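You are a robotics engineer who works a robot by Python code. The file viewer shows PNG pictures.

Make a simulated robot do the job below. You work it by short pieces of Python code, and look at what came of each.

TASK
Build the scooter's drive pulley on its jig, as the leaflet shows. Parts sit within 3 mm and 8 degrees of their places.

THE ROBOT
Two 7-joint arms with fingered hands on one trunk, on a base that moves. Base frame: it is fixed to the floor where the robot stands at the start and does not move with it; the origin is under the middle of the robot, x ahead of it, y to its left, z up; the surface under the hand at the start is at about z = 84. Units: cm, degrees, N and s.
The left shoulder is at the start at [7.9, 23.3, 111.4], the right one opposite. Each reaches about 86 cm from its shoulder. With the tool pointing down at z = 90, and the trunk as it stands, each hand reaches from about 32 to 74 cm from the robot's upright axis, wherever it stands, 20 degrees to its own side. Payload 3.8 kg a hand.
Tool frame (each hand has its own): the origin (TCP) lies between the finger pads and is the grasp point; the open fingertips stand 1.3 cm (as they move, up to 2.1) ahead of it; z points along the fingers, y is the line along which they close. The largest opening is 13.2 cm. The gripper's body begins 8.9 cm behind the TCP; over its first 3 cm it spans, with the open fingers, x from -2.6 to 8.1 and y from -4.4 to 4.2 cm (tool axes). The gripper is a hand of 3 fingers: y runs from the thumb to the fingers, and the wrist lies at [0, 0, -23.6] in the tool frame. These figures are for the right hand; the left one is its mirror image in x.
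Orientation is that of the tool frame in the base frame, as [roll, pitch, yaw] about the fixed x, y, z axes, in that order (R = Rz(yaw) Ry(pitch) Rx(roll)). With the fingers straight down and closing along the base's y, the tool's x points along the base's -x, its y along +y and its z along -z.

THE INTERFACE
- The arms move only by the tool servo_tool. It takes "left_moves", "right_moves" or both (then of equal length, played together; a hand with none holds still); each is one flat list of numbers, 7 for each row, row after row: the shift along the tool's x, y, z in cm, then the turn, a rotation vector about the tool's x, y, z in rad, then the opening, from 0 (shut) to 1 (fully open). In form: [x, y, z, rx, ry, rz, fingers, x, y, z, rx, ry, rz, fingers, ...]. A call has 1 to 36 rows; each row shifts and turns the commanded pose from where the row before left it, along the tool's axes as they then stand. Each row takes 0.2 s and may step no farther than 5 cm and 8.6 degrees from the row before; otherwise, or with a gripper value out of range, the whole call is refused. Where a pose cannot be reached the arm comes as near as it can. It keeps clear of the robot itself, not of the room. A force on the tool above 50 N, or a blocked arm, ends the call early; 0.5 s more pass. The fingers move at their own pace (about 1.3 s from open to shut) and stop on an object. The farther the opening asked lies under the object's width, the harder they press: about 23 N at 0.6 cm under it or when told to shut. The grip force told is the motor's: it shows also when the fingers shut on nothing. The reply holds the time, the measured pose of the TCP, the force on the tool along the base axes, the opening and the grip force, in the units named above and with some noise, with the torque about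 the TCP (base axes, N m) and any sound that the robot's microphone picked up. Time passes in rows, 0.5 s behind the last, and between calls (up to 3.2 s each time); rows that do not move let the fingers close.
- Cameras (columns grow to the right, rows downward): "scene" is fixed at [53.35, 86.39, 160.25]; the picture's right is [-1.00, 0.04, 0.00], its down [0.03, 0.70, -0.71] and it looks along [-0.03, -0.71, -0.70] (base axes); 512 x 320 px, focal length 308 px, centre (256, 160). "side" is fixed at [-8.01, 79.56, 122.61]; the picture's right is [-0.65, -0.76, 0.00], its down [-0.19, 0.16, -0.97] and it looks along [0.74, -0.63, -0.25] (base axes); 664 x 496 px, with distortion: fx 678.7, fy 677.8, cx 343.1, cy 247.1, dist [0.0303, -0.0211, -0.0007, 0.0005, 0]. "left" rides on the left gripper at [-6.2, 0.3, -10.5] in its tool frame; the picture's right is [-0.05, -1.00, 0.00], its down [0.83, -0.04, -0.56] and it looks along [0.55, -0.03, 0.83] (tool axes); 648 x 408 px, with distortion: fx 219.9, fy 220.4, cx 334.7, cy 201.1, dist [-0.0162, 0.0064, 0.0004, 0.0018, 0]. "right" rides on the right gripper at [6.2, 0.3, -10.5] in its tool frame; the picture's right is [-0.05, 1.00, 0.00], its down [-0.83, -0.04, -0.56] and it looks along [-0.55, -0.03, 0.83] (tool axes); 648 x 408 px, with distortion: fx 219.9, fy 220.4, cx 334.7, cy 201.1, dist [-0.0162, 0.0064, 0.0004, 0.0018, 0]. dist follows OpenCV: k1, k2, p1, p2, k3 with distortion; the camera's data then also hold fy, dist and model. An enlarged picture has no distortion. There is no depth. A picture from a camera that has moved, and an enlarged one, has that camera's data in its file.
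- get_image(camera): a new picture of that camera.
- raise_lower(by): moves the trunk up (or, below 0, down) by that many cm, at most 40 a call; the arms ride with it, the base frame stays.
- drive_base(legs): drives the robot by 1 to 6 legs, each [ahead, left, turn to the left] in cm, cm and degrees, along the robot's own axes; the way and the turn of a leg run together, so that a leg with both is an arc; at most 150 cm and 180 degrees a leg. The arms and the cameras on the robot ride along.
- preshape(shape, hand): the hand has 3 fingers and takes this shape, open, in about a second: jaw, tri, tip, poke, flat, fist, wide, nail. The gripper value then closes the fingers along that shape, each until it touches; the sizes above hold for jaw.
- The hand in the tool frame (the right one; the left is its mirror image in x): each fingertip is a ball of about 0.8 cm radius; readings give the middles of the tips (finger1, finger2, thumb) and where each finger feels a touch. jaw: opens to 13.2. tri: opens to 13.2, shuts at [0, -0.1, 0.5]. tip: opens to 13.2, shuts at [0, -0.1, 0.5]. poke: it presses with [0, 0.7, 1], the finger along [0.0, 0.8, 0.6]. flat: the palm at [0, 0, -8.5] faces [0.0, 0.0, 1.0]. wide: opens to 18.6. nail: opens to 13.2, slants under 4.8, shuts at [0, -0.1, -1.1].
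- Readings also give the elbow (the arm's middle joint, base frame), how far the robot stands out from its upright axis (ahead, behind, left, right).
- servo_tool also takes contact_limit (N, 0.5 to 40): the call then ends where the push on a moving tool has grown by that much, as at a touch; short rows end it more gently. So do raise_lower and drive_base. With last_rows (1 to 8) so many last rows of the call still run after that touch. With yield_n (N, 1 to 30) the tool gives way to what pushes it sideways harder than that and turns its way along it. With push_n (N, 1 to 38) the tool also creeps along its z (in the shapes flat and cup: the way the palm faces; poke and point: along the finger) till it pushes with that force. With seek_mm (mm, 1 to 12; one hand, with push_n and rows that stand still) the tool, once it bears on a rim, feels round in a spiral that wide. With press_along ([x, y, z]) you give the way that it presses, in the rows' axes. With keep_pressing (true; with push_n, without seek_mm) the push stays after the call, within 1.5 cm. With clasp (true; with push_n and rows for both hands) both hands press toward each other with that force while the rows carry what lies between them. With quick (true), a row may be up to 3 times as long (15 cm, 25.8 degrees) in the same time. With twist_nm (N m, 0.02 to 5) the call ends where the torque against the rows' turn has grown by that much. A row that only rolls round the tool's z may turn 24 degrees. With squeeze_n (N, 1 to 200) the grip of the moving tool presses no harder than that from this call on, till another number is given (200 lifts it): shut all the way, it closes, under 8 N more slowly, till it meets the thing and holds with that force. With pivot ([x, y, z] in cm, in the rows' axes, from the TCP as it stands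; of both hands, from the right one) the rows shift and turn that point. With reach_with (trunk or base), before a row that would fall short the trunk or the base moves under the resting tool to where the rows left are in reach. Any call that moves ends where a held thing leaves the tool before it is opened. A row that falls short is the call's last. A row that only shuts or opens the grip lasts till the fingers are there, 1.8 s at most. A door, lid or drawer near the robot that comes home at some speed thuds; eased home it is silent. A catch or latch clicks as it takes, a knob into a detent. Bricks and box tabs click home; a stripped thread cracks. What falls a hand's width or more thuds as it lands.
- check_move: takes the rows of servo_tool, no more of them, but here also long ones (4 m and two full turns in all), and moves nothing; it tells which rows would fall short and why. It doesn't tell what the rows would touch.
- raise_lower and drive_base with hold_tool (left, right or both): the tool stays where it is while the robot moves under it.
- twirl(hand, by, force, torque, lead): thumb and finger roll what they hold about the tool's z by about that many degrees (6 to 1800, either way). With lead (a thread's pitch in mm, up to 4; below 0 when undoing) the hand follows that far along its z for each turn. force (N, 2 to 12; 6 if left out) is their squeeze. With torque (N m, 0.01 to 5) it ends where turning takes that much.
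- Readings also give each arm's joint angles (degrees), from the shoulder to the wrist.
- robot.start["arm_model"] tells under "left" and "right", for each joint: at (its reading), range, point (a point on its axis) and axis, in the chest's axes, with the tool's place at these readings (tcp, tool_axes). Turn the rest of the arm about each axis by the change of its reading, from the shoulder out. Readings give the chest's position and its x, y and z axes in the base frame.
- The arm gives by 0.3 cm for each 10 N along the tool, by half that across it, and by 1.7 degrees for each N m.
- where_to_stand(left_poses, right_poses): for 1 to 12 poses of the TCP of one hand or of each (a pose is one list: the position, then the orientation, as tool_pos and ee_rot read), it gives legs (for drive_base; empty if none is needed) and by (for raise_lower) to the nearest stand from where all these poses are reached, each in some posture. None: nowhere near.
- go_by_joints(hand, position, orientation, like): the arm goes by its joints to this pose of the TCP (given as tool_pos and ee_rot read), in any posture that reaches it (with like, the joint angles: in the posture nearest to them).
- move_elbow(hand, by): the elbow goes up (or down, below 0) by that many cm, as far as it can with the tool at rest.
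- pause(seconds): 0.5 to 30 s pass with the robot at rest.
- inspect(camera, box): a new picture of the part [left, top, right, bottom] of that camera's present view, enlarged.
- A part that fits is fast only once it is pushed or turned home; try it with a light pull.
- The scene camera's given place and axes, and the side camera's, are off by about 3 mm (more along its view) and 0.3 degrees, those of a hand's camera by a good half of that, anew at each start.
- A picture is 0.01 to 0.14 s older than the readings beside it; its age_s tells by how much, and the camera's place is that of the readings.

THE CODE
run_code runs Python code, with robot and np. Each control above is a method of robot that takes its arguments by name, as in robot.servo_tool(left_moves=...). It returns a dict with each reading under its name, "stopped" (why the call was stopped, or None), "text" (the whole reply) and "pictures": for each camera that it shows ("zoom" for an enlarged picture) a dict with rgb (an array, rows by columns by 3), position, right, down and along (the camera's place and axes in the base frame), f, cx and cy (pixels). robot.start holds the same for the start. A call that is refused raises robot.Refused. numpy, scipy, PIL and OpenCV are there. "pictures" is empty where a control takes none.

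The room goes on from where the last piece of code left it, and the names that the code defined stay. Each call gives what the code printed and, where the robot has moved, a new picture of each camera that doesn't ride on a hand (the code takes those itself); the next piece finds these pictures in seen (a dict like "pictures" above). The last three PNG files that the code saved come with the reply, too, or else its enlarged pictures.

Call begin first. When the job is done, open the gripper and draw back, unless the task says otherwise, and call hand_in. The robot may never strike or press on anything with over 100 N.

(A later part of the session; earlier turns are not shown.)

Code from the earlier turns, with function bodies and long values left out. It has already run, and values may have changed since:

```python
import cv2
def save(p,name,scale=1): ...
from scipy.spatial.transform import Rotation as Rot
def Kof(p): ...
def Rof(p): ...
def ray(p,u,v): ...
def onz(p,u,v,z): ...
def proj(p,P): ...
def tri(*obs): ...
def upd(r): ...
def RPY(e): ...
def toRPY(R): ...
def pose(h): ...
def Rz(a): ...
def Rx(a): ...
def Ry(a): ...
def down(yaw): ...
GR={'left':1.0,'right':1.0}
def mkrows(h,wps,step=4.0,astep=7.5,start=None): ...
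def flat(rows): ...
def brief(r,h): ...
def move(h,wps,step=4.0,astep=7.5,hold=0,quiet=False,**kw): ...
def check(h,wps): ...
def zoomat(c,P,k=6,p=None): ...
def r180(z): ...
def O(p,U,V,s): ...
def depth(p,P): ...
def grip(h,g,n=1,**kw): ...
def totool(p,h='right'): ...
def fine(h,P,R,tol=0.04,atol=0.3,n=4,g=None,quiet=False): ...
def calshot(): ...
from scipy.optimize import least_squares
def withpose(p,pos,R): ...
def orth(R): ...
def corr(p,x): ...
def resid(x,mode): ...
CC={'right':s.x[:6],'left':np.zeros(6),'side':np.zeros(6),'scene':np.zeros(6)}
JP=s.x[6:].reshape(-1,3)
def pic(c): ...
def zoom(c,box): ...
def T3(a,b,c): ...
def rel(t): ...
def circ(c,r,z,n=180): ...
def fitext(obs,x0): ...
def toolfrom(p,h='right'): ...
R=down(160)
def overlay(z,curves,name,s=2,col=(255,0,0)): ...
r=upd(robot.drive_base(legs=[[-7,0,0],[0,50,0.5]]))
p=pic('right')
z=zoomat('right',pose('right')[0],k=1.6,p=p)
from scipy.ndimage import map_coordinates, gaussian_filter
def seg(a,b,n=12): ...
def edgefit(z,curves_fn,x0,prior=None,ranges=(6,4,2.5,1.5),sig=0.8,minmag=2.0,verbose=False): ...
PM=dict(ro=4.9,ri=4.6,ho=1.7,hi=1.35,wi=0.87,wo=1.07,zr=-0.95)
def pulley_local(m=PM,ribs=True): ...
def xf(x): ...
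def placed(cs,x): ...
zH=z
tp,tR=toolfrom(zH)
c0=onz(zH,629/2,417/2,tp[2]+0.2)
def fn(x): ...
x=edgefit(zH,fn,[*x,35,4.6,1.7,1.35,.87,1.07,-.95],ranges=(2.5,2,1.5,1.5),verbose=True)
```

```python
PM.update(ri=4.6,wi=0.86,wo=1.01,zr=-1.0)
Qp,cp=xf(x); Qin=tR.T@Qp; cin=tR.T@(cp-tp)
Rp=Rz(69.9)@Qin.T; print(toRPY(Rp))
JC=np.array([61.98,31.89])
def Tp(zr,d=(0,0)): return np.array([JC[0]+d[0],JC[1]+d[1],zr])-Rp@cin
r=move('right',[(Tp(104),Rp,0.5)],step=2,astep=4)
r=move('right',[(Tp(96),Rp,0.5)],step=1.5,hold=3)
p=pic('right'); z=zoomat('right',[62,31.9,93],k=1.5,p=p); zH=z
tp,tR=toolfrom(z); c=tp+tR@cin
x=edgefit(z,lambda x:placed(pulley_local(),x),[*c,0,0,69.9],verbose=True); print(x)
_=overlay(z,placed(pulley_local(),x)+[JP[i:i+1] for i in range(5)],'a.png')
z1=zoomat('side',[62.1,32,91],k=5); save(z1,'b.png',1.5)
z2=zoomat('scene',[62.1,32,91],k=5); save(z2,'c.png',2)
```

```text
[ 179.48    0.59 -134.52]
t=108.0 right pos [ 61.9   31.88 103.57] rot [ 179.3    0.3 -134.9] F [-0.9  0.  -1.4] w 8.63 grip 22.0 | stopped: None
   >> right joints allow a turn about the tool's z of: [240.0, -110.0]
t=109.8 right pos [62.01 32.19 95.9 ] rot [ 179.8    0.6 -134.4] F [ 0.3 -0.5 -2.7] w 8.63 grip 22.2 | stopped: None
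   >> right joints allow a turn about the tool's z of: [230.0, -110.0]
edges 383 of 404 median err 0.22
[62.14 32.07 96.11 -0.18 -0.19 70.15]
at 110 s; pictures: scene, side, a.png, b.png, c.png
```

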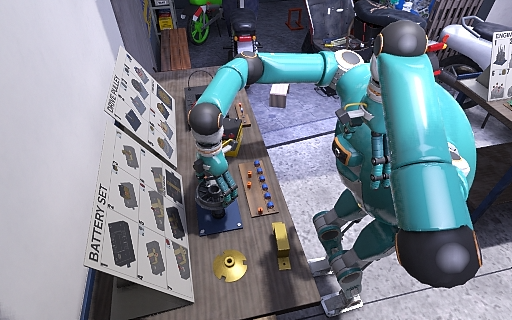

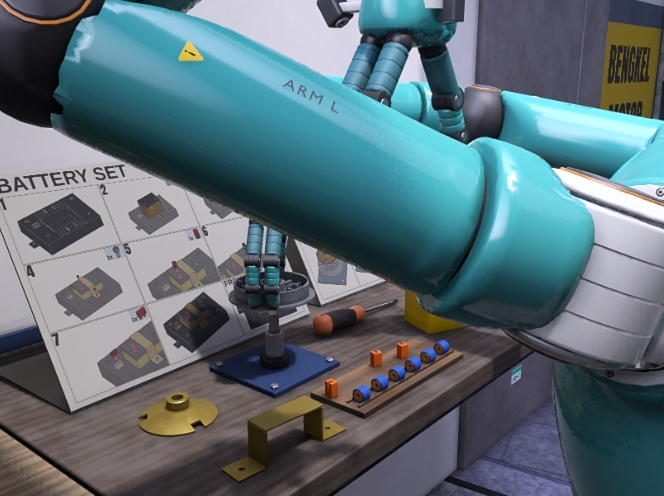

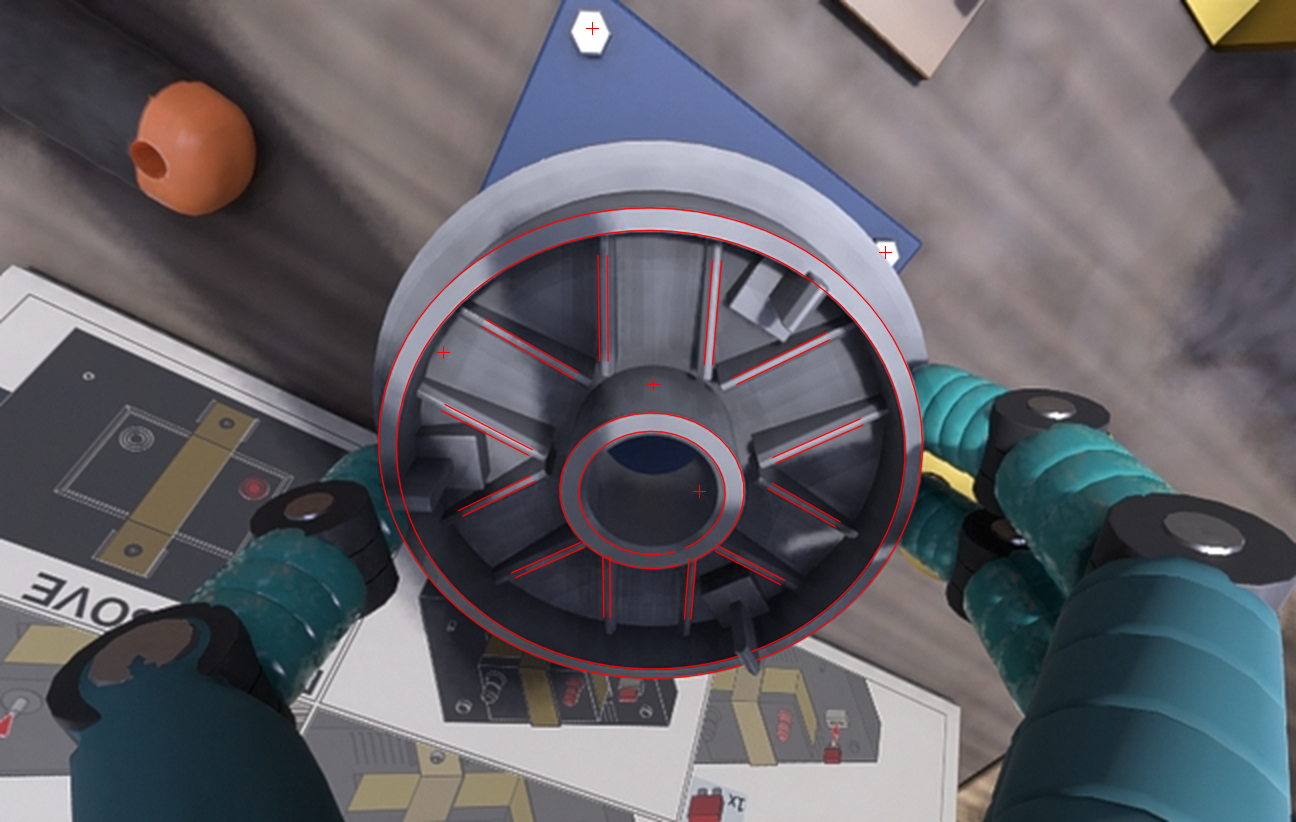

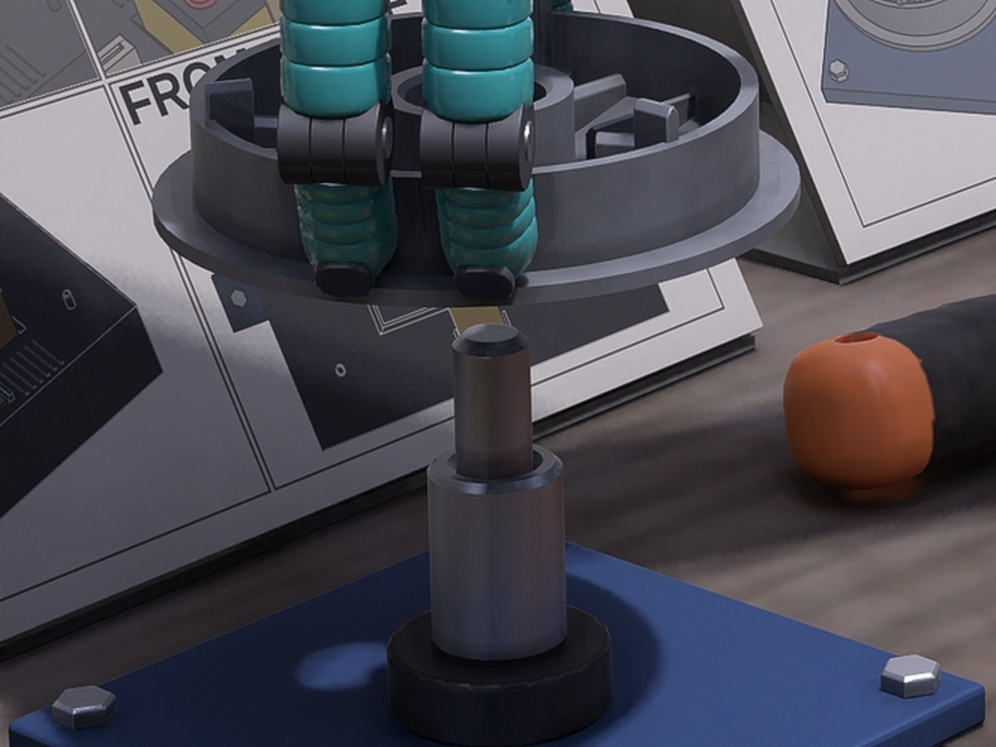

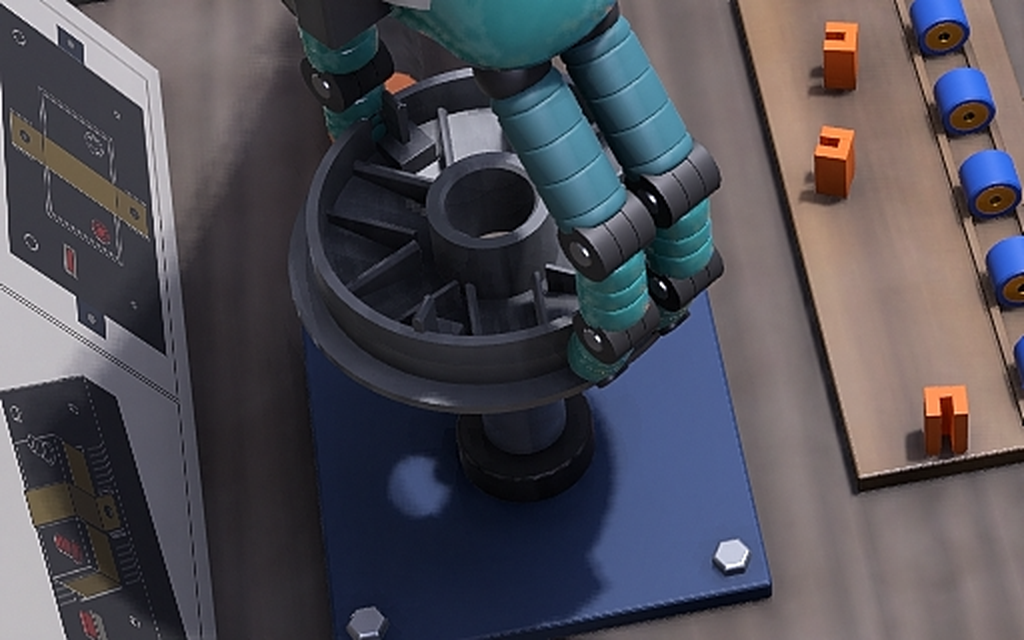

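```python
def nudge(h,d,rv=(0,0,0),hold=2,n=1,quiet=True,**kw):
    p_,R_=pose(h); row=list(R_.T@np.array(d,float)/n)+list(R_.T@np.radians(rv)/n)+[GR[h]]
    r=upd(robot.servo_tool(**{h+'_moves':flat([row]*n+[[0]*6+[GR[h]]]*hold)},**kw))
    if not quiet or r['stopped']: brief(r,h)
    return r
def pulfit(z,x0):
    return edgefit(z,lambda x:placed(pulley_local(),x),x0)
def pulnow():
    z=zoom('right',[118,60,550,332]); tp,tR=toolfrom(z); c=tp+tR@cin; return pulfit(z,[*c,0,0,70]),z
r=nudge('right',[-0.16,-0.18,-3.6],n=6,hold=3,contact_limit=4,quiet=False)
for i in range(3):
    x,z=pulnow(); print(x,pose('right')[0],toolfrom(z)[0]); r=upd(robot.pause(seconds=0.5))
z1=zoomat('side',[62.1,32,89],k=5); save(z1,'b.png',1.5)
_=overlay(z,placed(pulley_local(),x)+[JP[i:i+1] for i in range(5)],'a.png')
```

```text
t=112.0 right pos [61.7  32.02 92.44] rot [ 179.8    0.6 -134.4] F [ 0.4  0.1 -3.3] w 8.63 grip 22.0 | stopped: None
   >> right joints allow a turn about the tool's z of: [230.0, -110.0]
[61.92 31.79 92.75 -0.27 -0.06 70.29] [61.7  32.02 92.44] [61.75 31.98 92.52]
[61.91 31.8  92.77 -0.24 -0.05 70.29] [61.69 32.03 92.46] [61.74 31.99 92.54]
[61.91 31.8  92.77 -0.26 -0.07 70.29] [61.69 32.03 92.46] [61.74 31.99 92.54]
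at 114 s; pictures: scene, side, b.png, a.png
```

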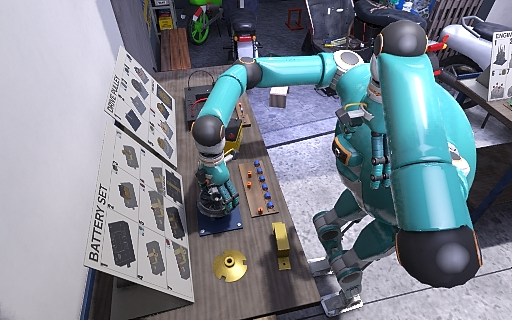

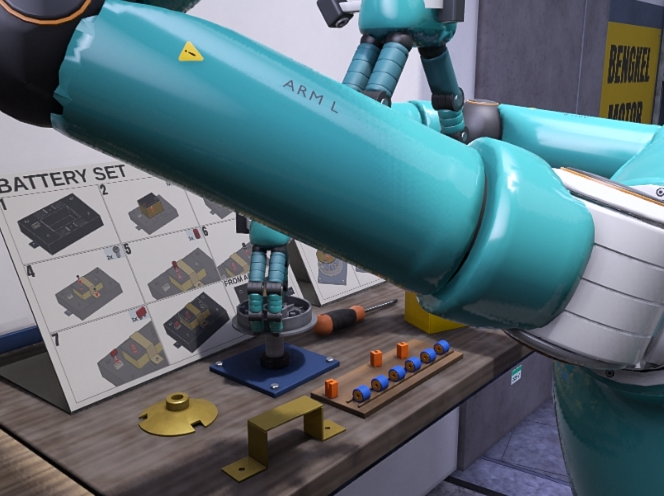

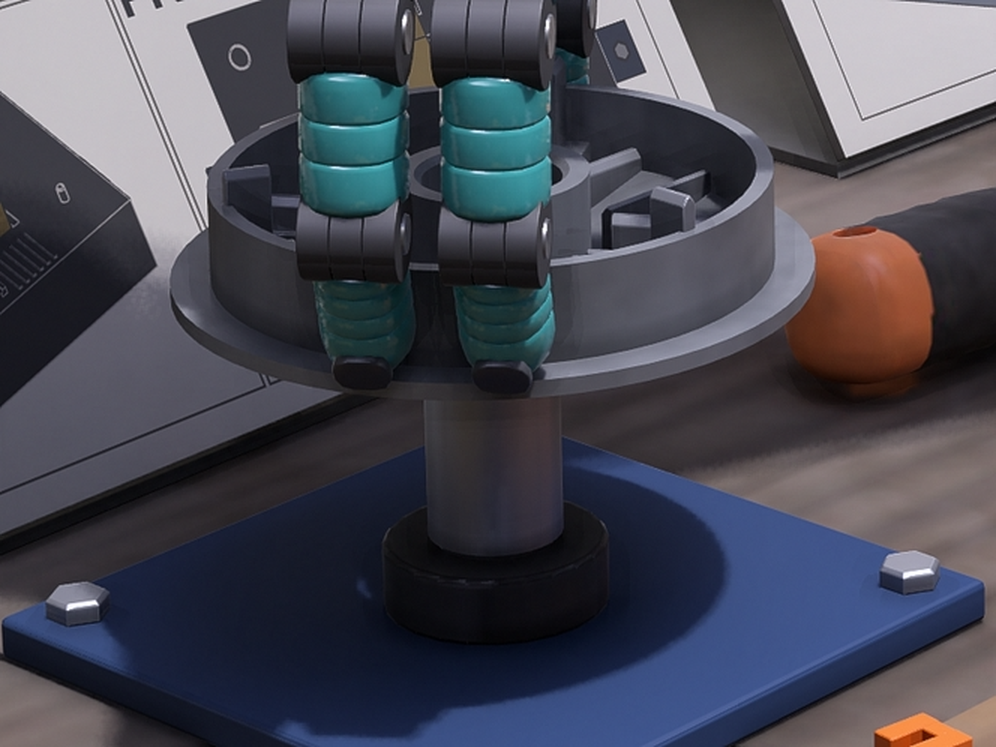

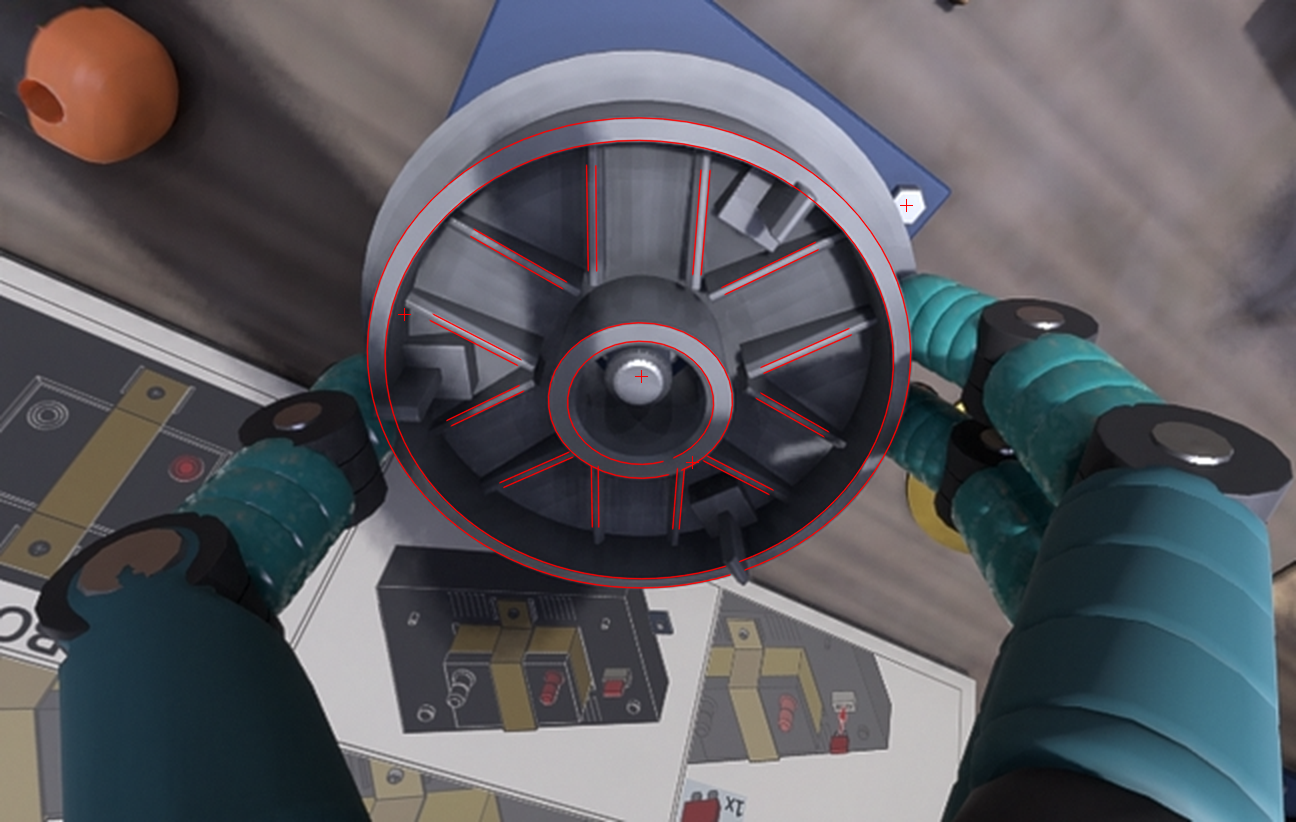

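```python
r=nudge('right',[0.07,0.08,-0.6],n=2,hold=2,contact_limit=4,quiet=False)
if not r['stopped']:
    r=nudge('right',[0,0,-3.7],n=12,hold=2,contact_limit=5,quiet=False)
x,z=pulnow(); print(x,pose('right')[0],toolfrom(z)[0])
z1=zoomat('side',[62.1,32,88],k=5); save(z1,'b.png',1.5)
_=overlay(z,placed(pulley_local(),x)+[JP[i:i+1] for i in range(5)],'a.png')
```

```text
t=114.5 right pos [61.84 32.07 91.88] rot [ 179.9    0.6 -134.4] F [ 1.3  0.5 -1.8] w 8.63 grip 22.4 | stopped: None
   >> right joints allow a turn about the tool's z of: [230.0, -110.0]
t=117.6 right pos [61.76 32.25 88.61] rot [ 179.7    0.7 -134.3] F [ 1.2  0.3 -1.3] w 8.63 grip 21.9 | stopped: stopped in row 13 (right hand): the force on the tool changed by as much as was asked; the commanded pose now lies on the row's line, as far along as the tool got
   >> right joints allow a turn about the tool's z of: [230.0, -110.0]
   >> stopped in row 13 (right hand): the force on the tool changed by as much as was asked; the commanded pose now lies on the row's line, as far along as the tool got
[61.98 31.87 88.91 -0.19 -0.25 70.16] [61.76 32.25 88.61] [61.79 32.08 88.68]
at 118 s; pictures: scene, side, b.png, a.png
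```

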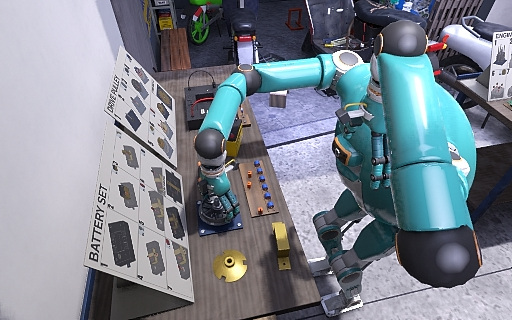

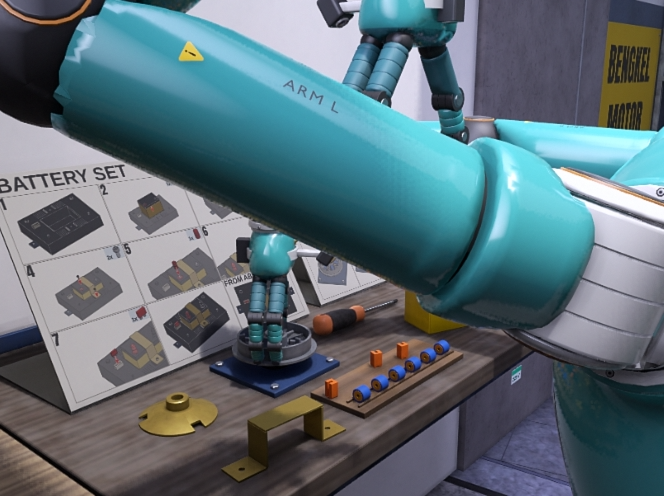

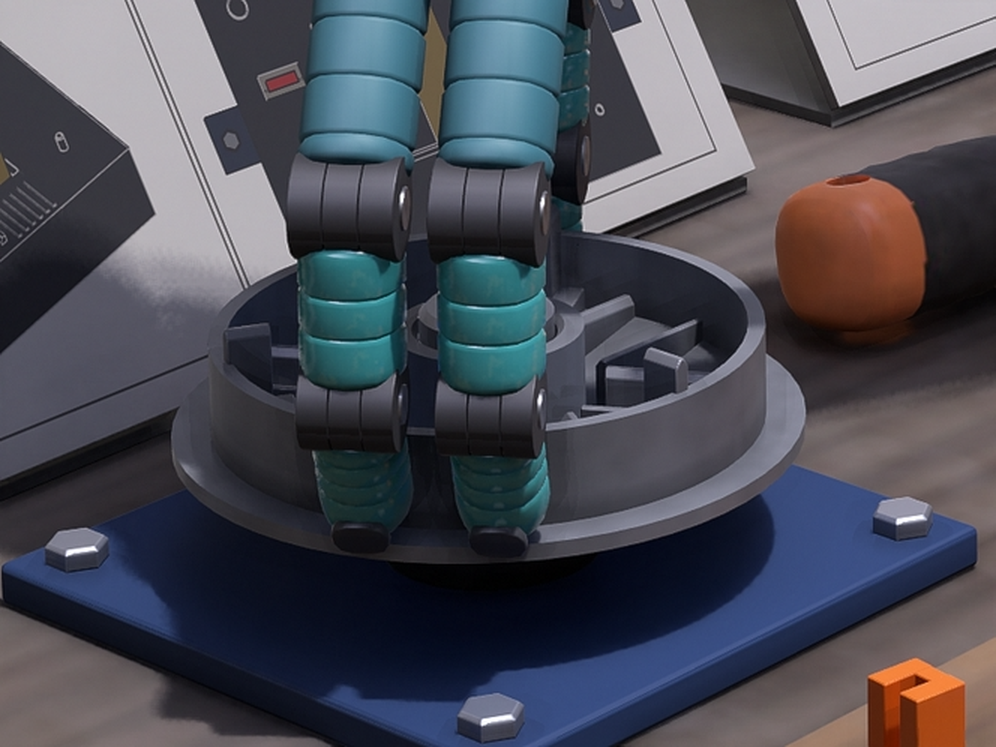

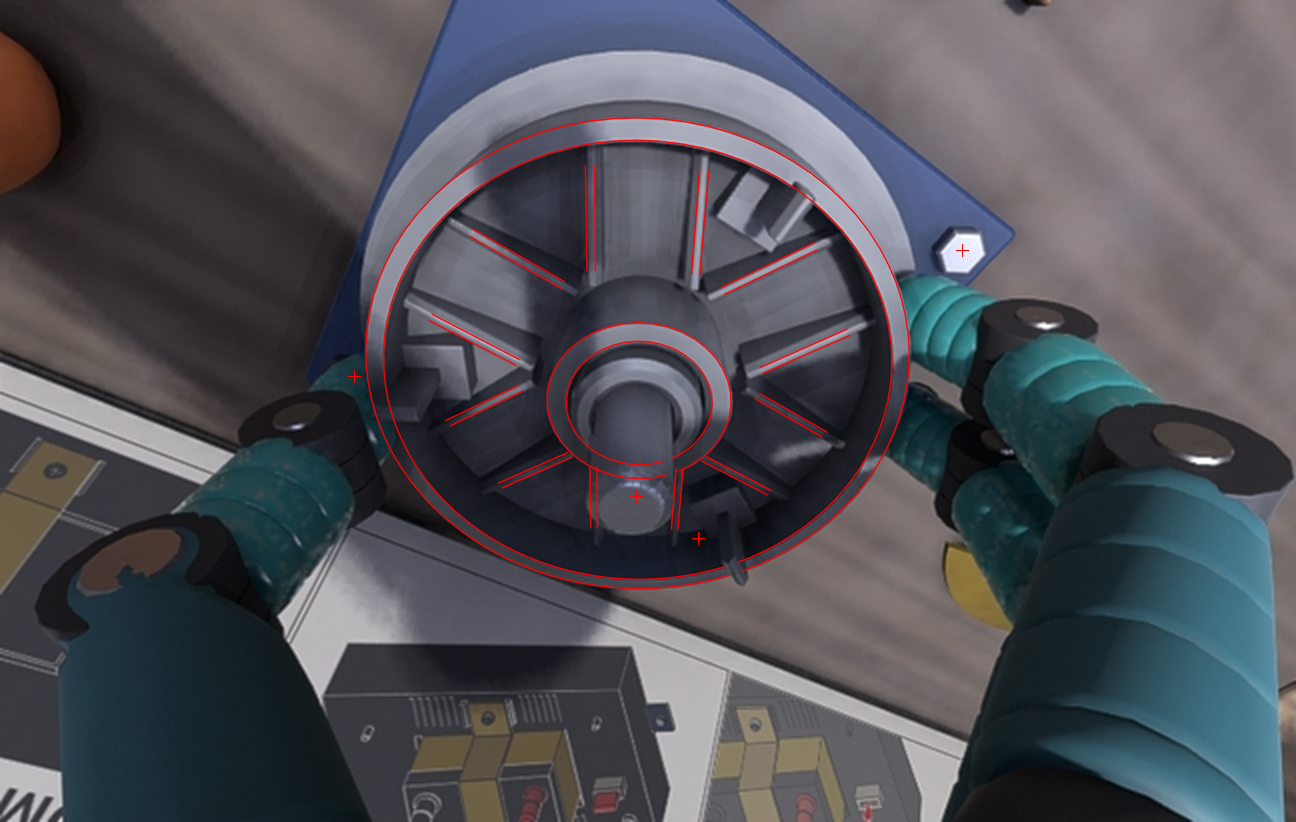

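```python
r=nudge('right',[0,0,-0.15],n=1,hold=3,quiet=False); print(r['right_mean force'])
r=grip('right',0.9,n=3)
r=move('right',[([61.8,32.1,96],Rp,0.9)],step=1.5,hold=3)
p=pic('right'); z=zoomat('right',[62,31.9,88.5],k=2.2,p=p)
x=pulfit(z,[62,31.9,88.8,0,0,70]); print(x)
_=overlay(z,placed(pulley_local(),x)+[JP[i:i+1] for i in range(5)],'a.png'); zQ1=z
z1=zoomat('side',[62.1,32,88],k=5); save(z1,'b.png',1.5); zsP=z1
z2=zoomat('scene',[62.1,32,88],k=6); save(z2,'c.png',2); zcP=z2
```

```text
t=118.4 right pos [61.76 32.25 88.6 ] rot [ 179.6    0.7 -134.5] F [0.1 0.3 3. ] w 8.63 grip 21.7 | stopped: None
   >> right joints allow a turn about the tool's z of: [230.0, -110.0]
[0.09, -1.14, 1.93]
t=120.6 right pos [61.77 32.23 88.6 ] rot [ 179.6    0.7 -134.5] F [ 0.3 -0.1  0.9] w 11.78 grip 0.1 | stopped: None
   >> right joints allow a turn about the tool's z of: [230.0, -110.0]
{'right_fingertips': [[1.27, 6.73, 0.55], [-1.23, 6.68, 0.54], [-0.02, -6.81, 0.39]]}
t=122.3 right pos [62.02 32.11 95.83] rot [ 179.6    0.7 -134.5] F [-0.4 -0.5  0.4] w 11.78 grip 0.1 | stopped: None
   >> right joints allow a turn about the tool's z of: [230.0, -110.0]
[61.95 31.82 88.82 -0.18 -0.15 70.21]
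at 122 s; pictures: scene, side, a.png, b.png, c.png
```

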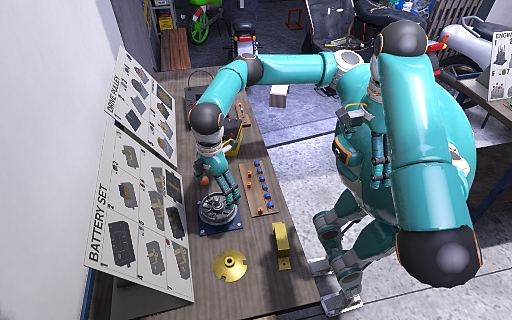

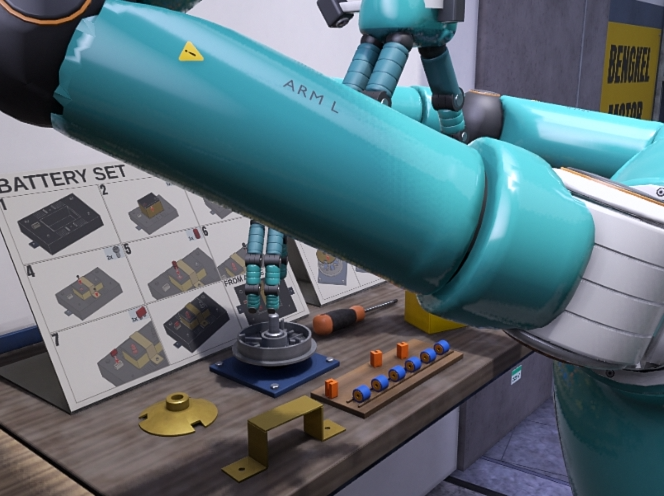

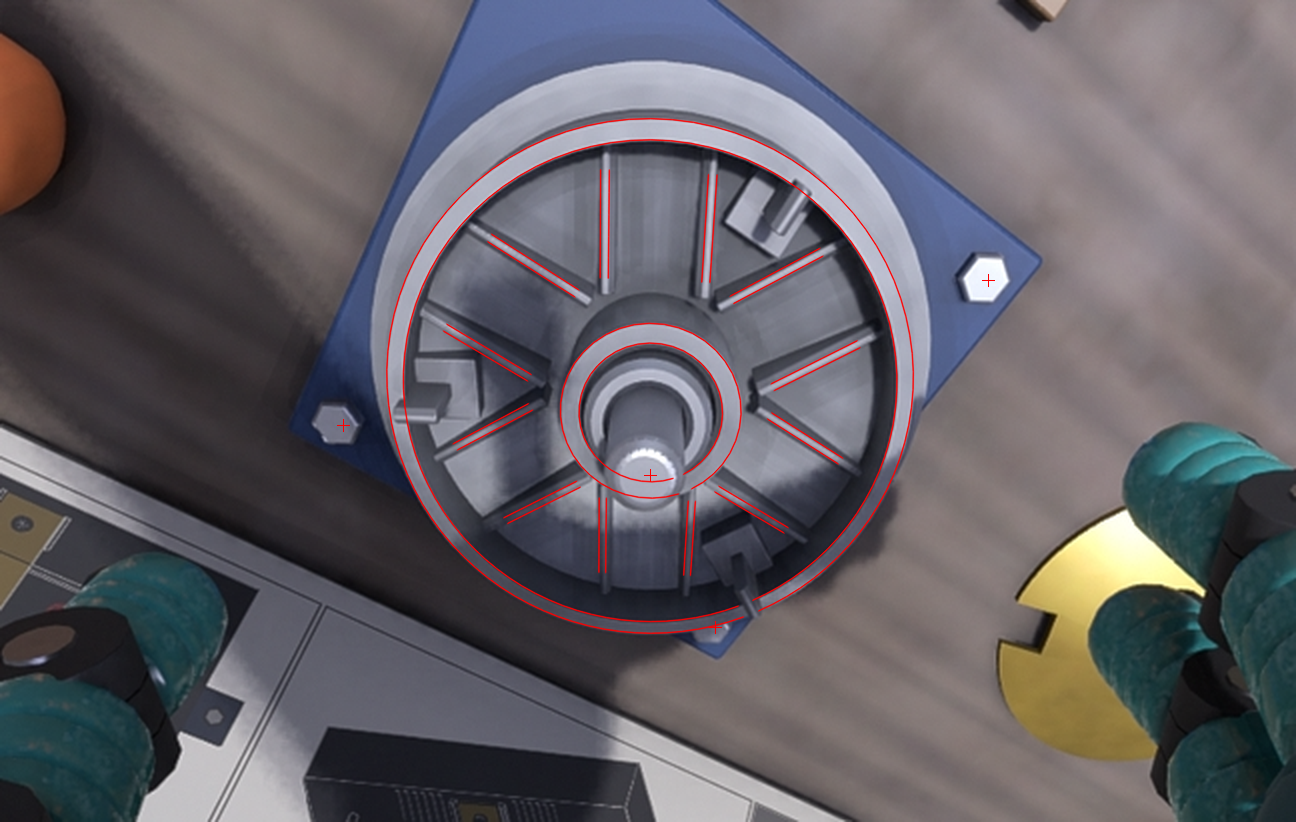

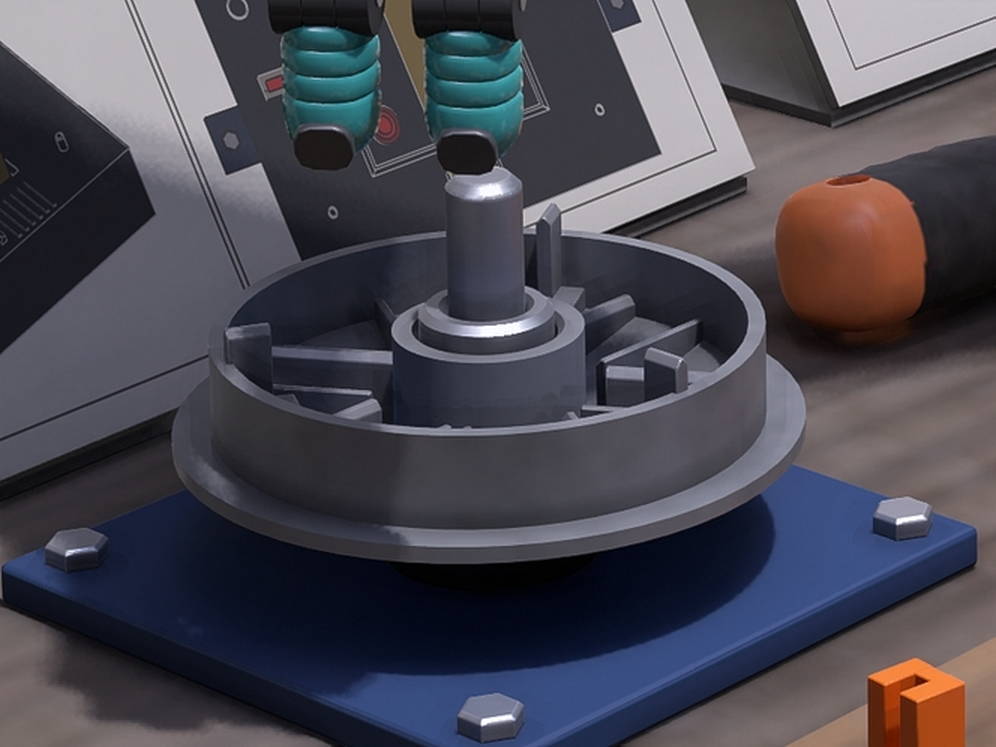

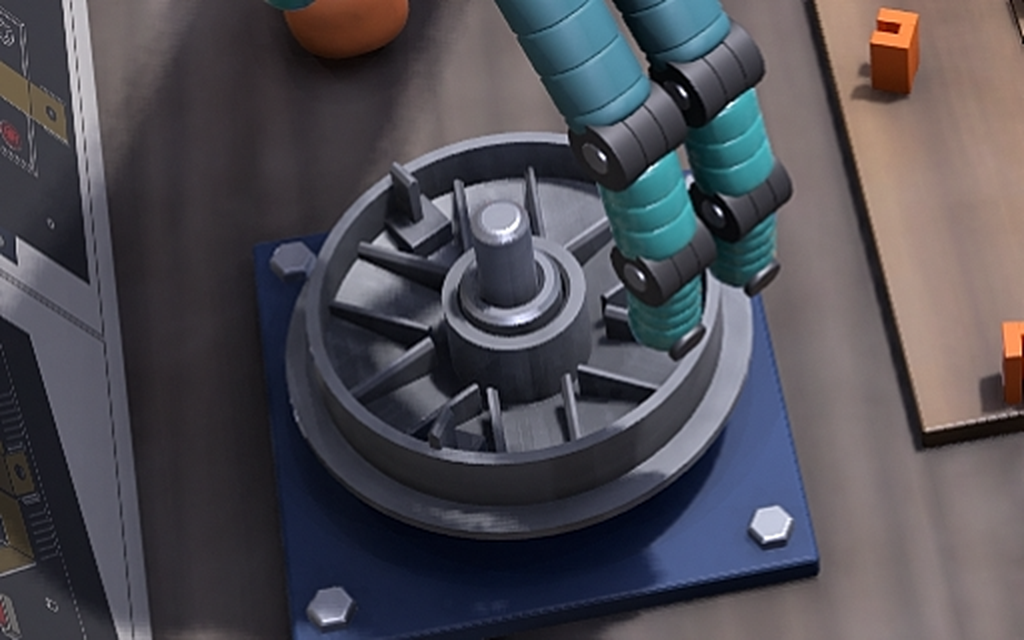

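```python
PUL=x.copy()
r=move('right',[([58,30,98],down(200),0.9),([48,26,95],down(190),0.9)],hold=3)
p=pic('right'); zR1=zoomat('right',[48,25,86],k=1.8,p=p); save(zR1,'a.png',2)
r=move('right',[([48,27,94],down(120),0.9)],hold=3)
p=pic('right'); zR2=zoomat('right',[48,27,86],k=2,p=p); save(zR2,'b.png',2)
zR3=zoomat('side',[48,27,86.5],k=6); save(zR3,'c.png',1.5)
```

```text
t=124.4 right pos [47.87 25.84 94.94] rot [ 179.9    0.1 -169.7] F [-0.8 -0.8  0.9] w 11.78 grip 0.0 | stopped: None
   >> right joints allow a turn about the tool's z of: [170.0, -180.0]
t=127.1 right pos [47.96 27.13 94.08] rot [-179.9    0.   120. ] F [0.1 0.  0.4] w 11.78 grip 0.0 | stopped: None
   >> right joints allow a turn about the tool's z of: [100.0, -250.0]
at 127 s; pictures: scene, side, a.png, b.png, c.png
```

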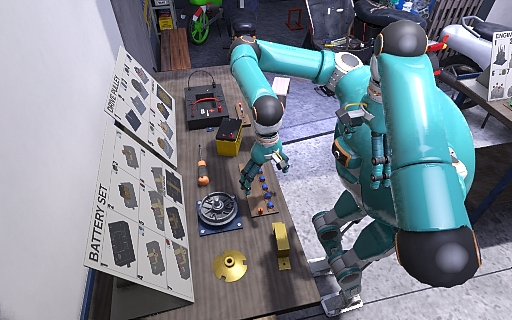

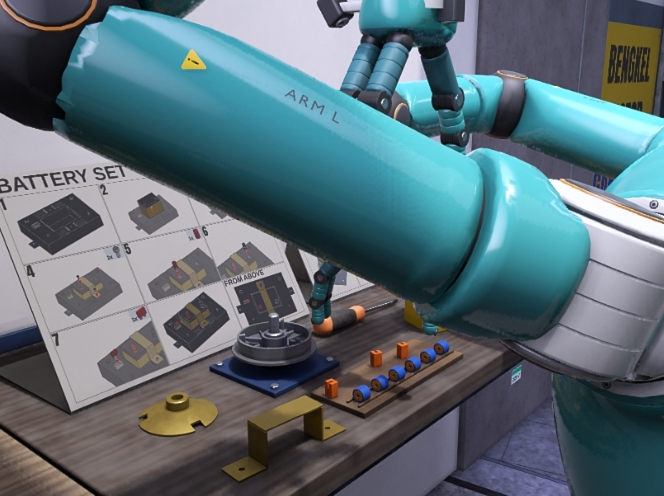

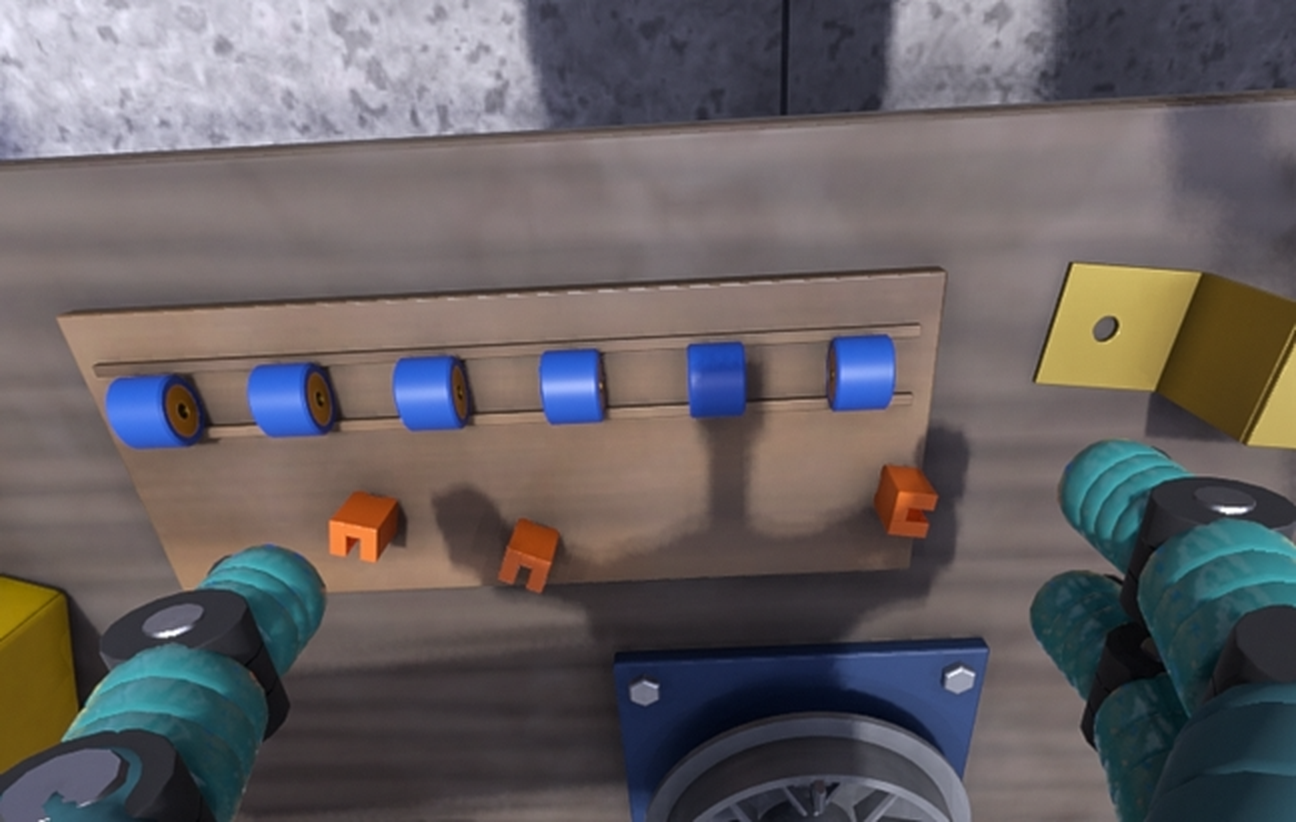

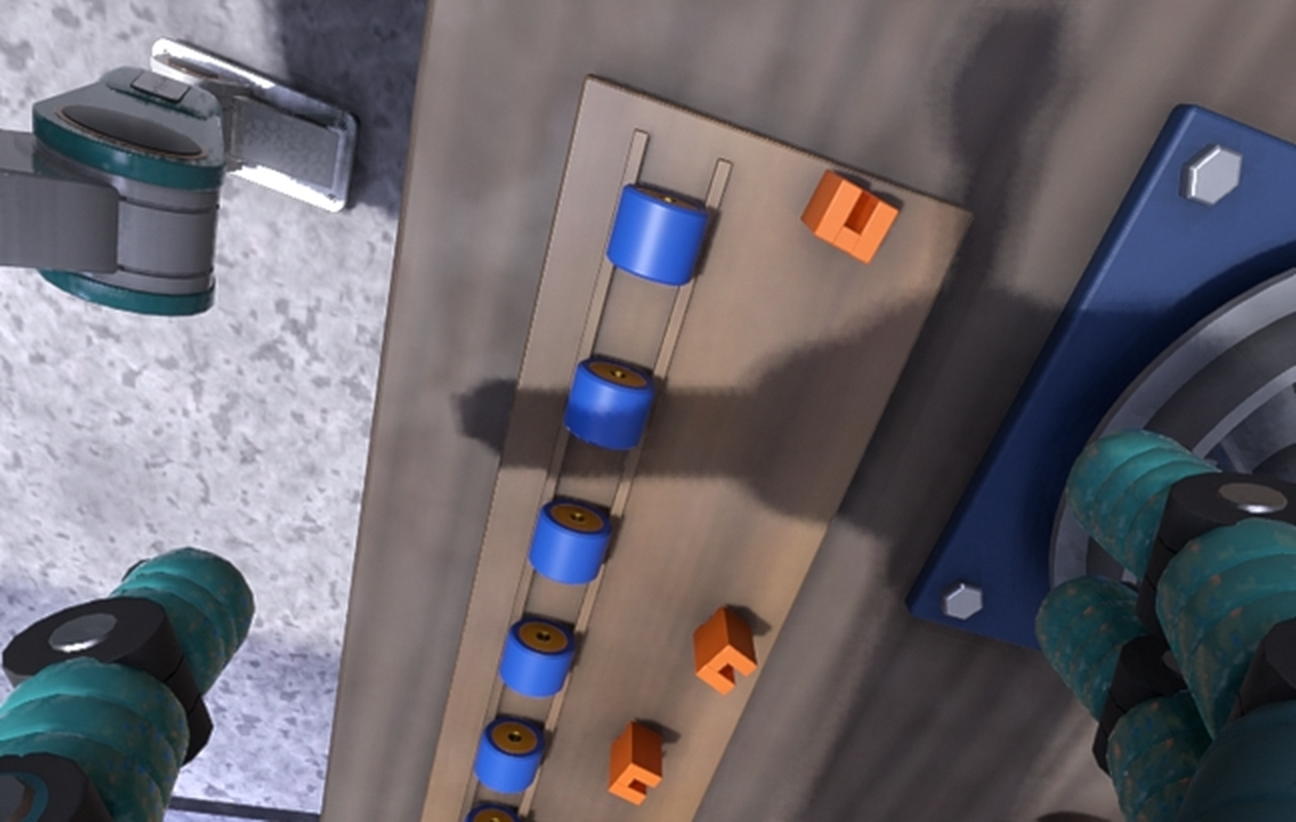

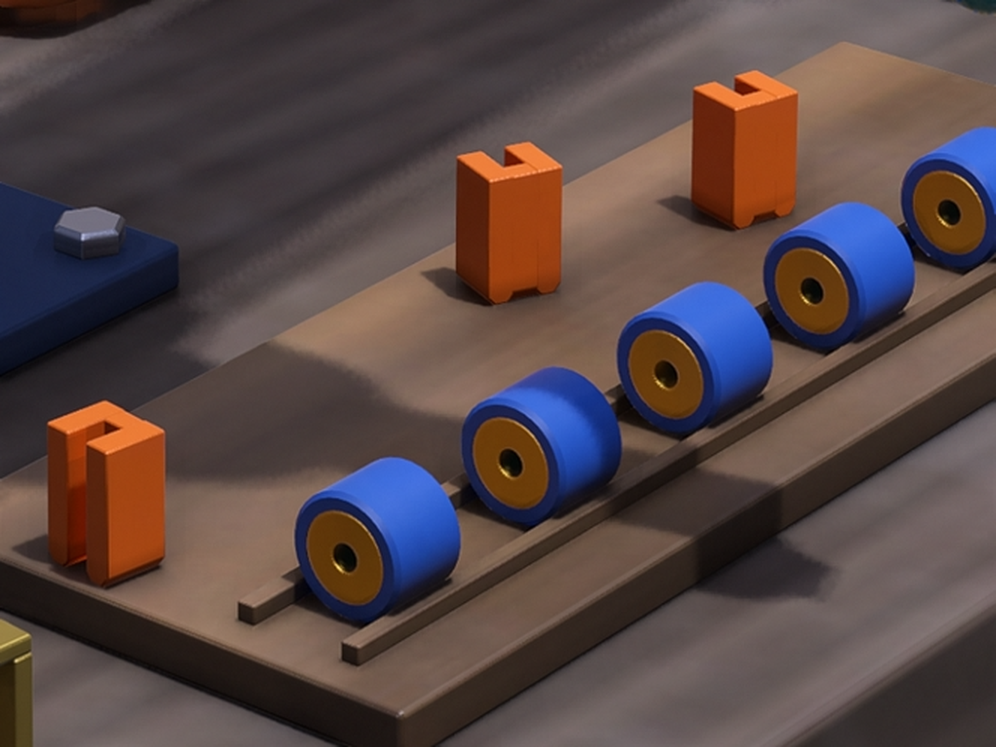

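```python
from scipy import ndimage as ndi
# align side camera to the hand-camera frame with the pulley (translation only, across the view)
def sidefit(z):
    def cf(x):
        d=Rof(z)@np.array([x[0],x[1],0]); return [c+d for c in placed(pulley_local(ribs=False)[:3],PUL)]
    return edgefit(z,cf,[0,-0.2],ranges=(8,5,3,2,1.5),verbose=True),cf
x,cf=sidefit(zsP); print(x); _=overlay(zsP,cf(x),'c.png',1.5); CC['side']=np.r_[-x,0,0,0,0]
x,cf=sidefit(zcP); print(x); CC['scene']=np.r_[-x,0,0,0,0]
zR3=corr(zR3,CC['side']); 
def bluemask(rgb,up=3):
    f=cv2.resize(rgb,None,fx=up,fy=up,interpolation=cv2.INTER_CUBIC).astype(float); R_,G,B=f[...,0],f[...,1],f[...,2]
    return (B>1.45*G+8)&(B>1.7*R_+5)&(B>55)
def rollerpts(c,ax,r=0.95,L=1.5,ch=0.08,n=48):
    ax=np.array(ax,float)/np.linalg.norm(ax); u=np.cross(ax,[0,0,1.]); 
    if np.linalg.norm(u)<1e-3: u=np.array([1.,0,0])
    u/=np.linalg.norm(u); v=np.cross(u,ax); a=np.linspace(0,2*np.pi,n+1)[:,None]
    ring=np.cos(a)*u+np.sin(a)*v
    return [c+ring*rr+ax*t for rr,t in((r-ch,-L/2),(r,-L/2+ch),(r,L/2-ch),(r-ch,L/2))]
DIRS=np.c_[np.cos(np.radians(np.arange(0,360,7.5))),np.sin(np.radians(np.arange(0,360,7.5)))]
def blob(z,P,maskfn=bluemask,up=3,rad=1.5):
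    m=maskfn(z['rgb'],up); m=ndi.binary_opening(m,iterations=2); uv=proj(z,P)[0]; px=z['f']/depth(z,P)
    lab,n=ndi.label(m); yy,xx=np.nonzero(m); u=(xx+0.5)/up-0.5; v=(yy+0.5)/up-0.5
    near=np.hypot(u-uv[0],v-uv[1])<0.7*px
    if not near.any(): return None
    k=np.bincount(lab[yy,xx][near]).argmax(); s=(lab[yy,xx]==k)&(np.hypot(u-uv[0],v-uv[1])<rad*px*1.3)
    return np.c_[u[s],v[s]]
def axv(a,e=0): return np.array([np.cos(np.radians(a))*np.cos(np.radians(e)),np.sin(np.radians(a))*np.cos(np.radians(e)),np.sin(np.radians(e))])
def supp(pts): return (pts@DIRS.T).max(0)
c1=tri(O(zR1,861,373,2),O(zR2,659,235,2),O(zR3,377,539,1.5)); print(c1)
sup=[(z,supp(blob(z,c1[0]))) for z in(zR1,zR2,zR3)]
def f(x): return np.concatenate([(supp(proj(z,np.vstack(rollerpts(x[:3]+Rof(z)@np.array([x[7+2*i],x[8+2*i],0]),axv(x[3]),x[4],x[5],x[6]))))-s)*depth(z,x[:3])/z['f'] for i,(z,s) in enumerate(sup)]+[x[7:]*0.1])
s=least_squares(f,[*c1[0],100,0.95,1.5,0.08,0,0,0,0,0,0],loss='soft_l1',f_scale=0.02); print(np.round(s.x,3),np.std(s.fun))
```

```text
edges 116 of 220 median err 0.61
[-0.09 -0.17]
edges 201 of 220 median err 0.23
[-0.12 -0.03]
(array([46.55, 30.21, 85.4 ]), [0.09, 0.05, 0.13])
[ 46.61  30.25  85.24 100.03   0.86   1.33   0.03  -0.09  -0.1   -0.2    0.02  -0.05  -0.21] 0.01419944405970137
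at 127 s; pictures: c.png
```

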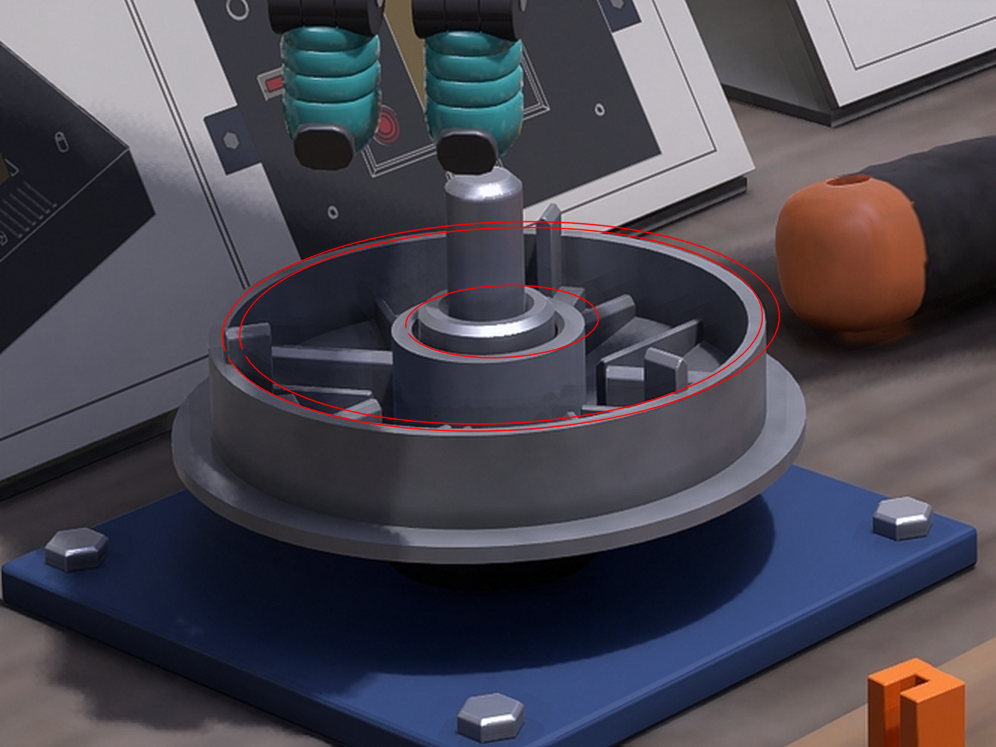

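```python
def cf(x):
    d=Rof(zsP)@np.array([x[0],x[1],0]); return [c+d for c in placed(pulley_local(ribs=False)[:3],PUL)]
x=edgefit(zsP,cf,[-0.35,-0.07],ranges=(3,2,1.5),verbose=True); print(x)
zR3=corr(zR3,np.r_[-x,0,0,0,0]-CC['side']); CC['side']=np.r_[-x,0,0,0,0]
c1=tri(O(zR1,861,373,2),O(zR2,659,235,2),O(zR3,377,539,1.5)); print(c1)
def crop(z,P,curves,w=2.2,out=400,col=(255,0,0)):
    uv=proj(z,P)[0]; px=z['f']/depth(z,P); s=out/(2*w*px)
    M=np.array([[1/s,0,uv[0]-out/2/s],[0,1/s,uv[1]-out/2/s]])
    t=cv2.warpAffine(z['rgb'],M,(out,out),flags=cv2.INTER_CUBIC|cv2.WARP_INVERSE_MAP)
    for c in curves:
        q=(proj(z,c)-uv)*s+out/2
        if len(q)==1: cv2.drawMarker(t,tuple(int(round(a)) for a in q[0]),col,cv2.MARKER_CROSS,12,1)
        else: cv2.polylines(t,[np.round(q*16).astype(np.int32)],False,col,1,cv2.LINE_AA,4)
    return t
sup=[(z,supp(blob(z,c1[0]))) for z in(zR1,zR2,zR3)]
def f(x): return np.concatenate([(supp(proj(z,np.vstack(rollerpts(x[:3]+Rof(z)@np.array([x[7+2*i],x[8+2*i],0]),axv(x[3]),x[4],x[5],x[6]))))-s)*depth(z,x[:3])/z['f'] for i,(z,s) in enumerate(sup)]+[x[7:]*0.5])
s=least_squares(f,[*c1[0],100,0.9,1.4,0.08,0,0,0,0,0,0],loss='soft_l1',f_scale=0.02); x=s.x; print(np.round(s.x,3),np.std(s.fun))
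save(np.hstack([crop(z,x[:3],rollerpts(x[:3]+Rof(z)@np.array([x[7+2*i],x[8+2*i],0]),axv(x[3]),0.9,1.4,0.08),w=1.6,out=430) for i,z in enumerate((zR1,zR2,zR3))]),'a.png')
print('tray top', tri(O(zR1,944,268,2),O(zR2,587,76,2),O(zR3,400,714,1.5)))
for u,v in [(861,373),(716,380),(573,386),(432,393),(293,400),(154,411)]: print(onz(zR1,u/2,v/2,x[2]))
```

```text
edges 192 of 220 median err 0.25
[-0.34 -0.07]
(array([46.47, 30.14, 85.53]), [0.04, 0.08, 0.04])
[ 46.48  30.11  85.39 100.03   0.86   1.32   0.02  -0.02   0.01  -0.02  -0.06   0.02  -0.17] 0.016576264526188548
tray top (array([44.02, 31.85, 84.55]), [0.13, 0.11, 0.06])
[46.5  30.13 85.39]
[47.14 26.53 85.39]
[47.76 22.94 85.39]
[48.4  19.38 85.39]
[49.04 15.83 85.39]
[49.79 12.22 85.39]
at 127 s; pictures: a.png
```

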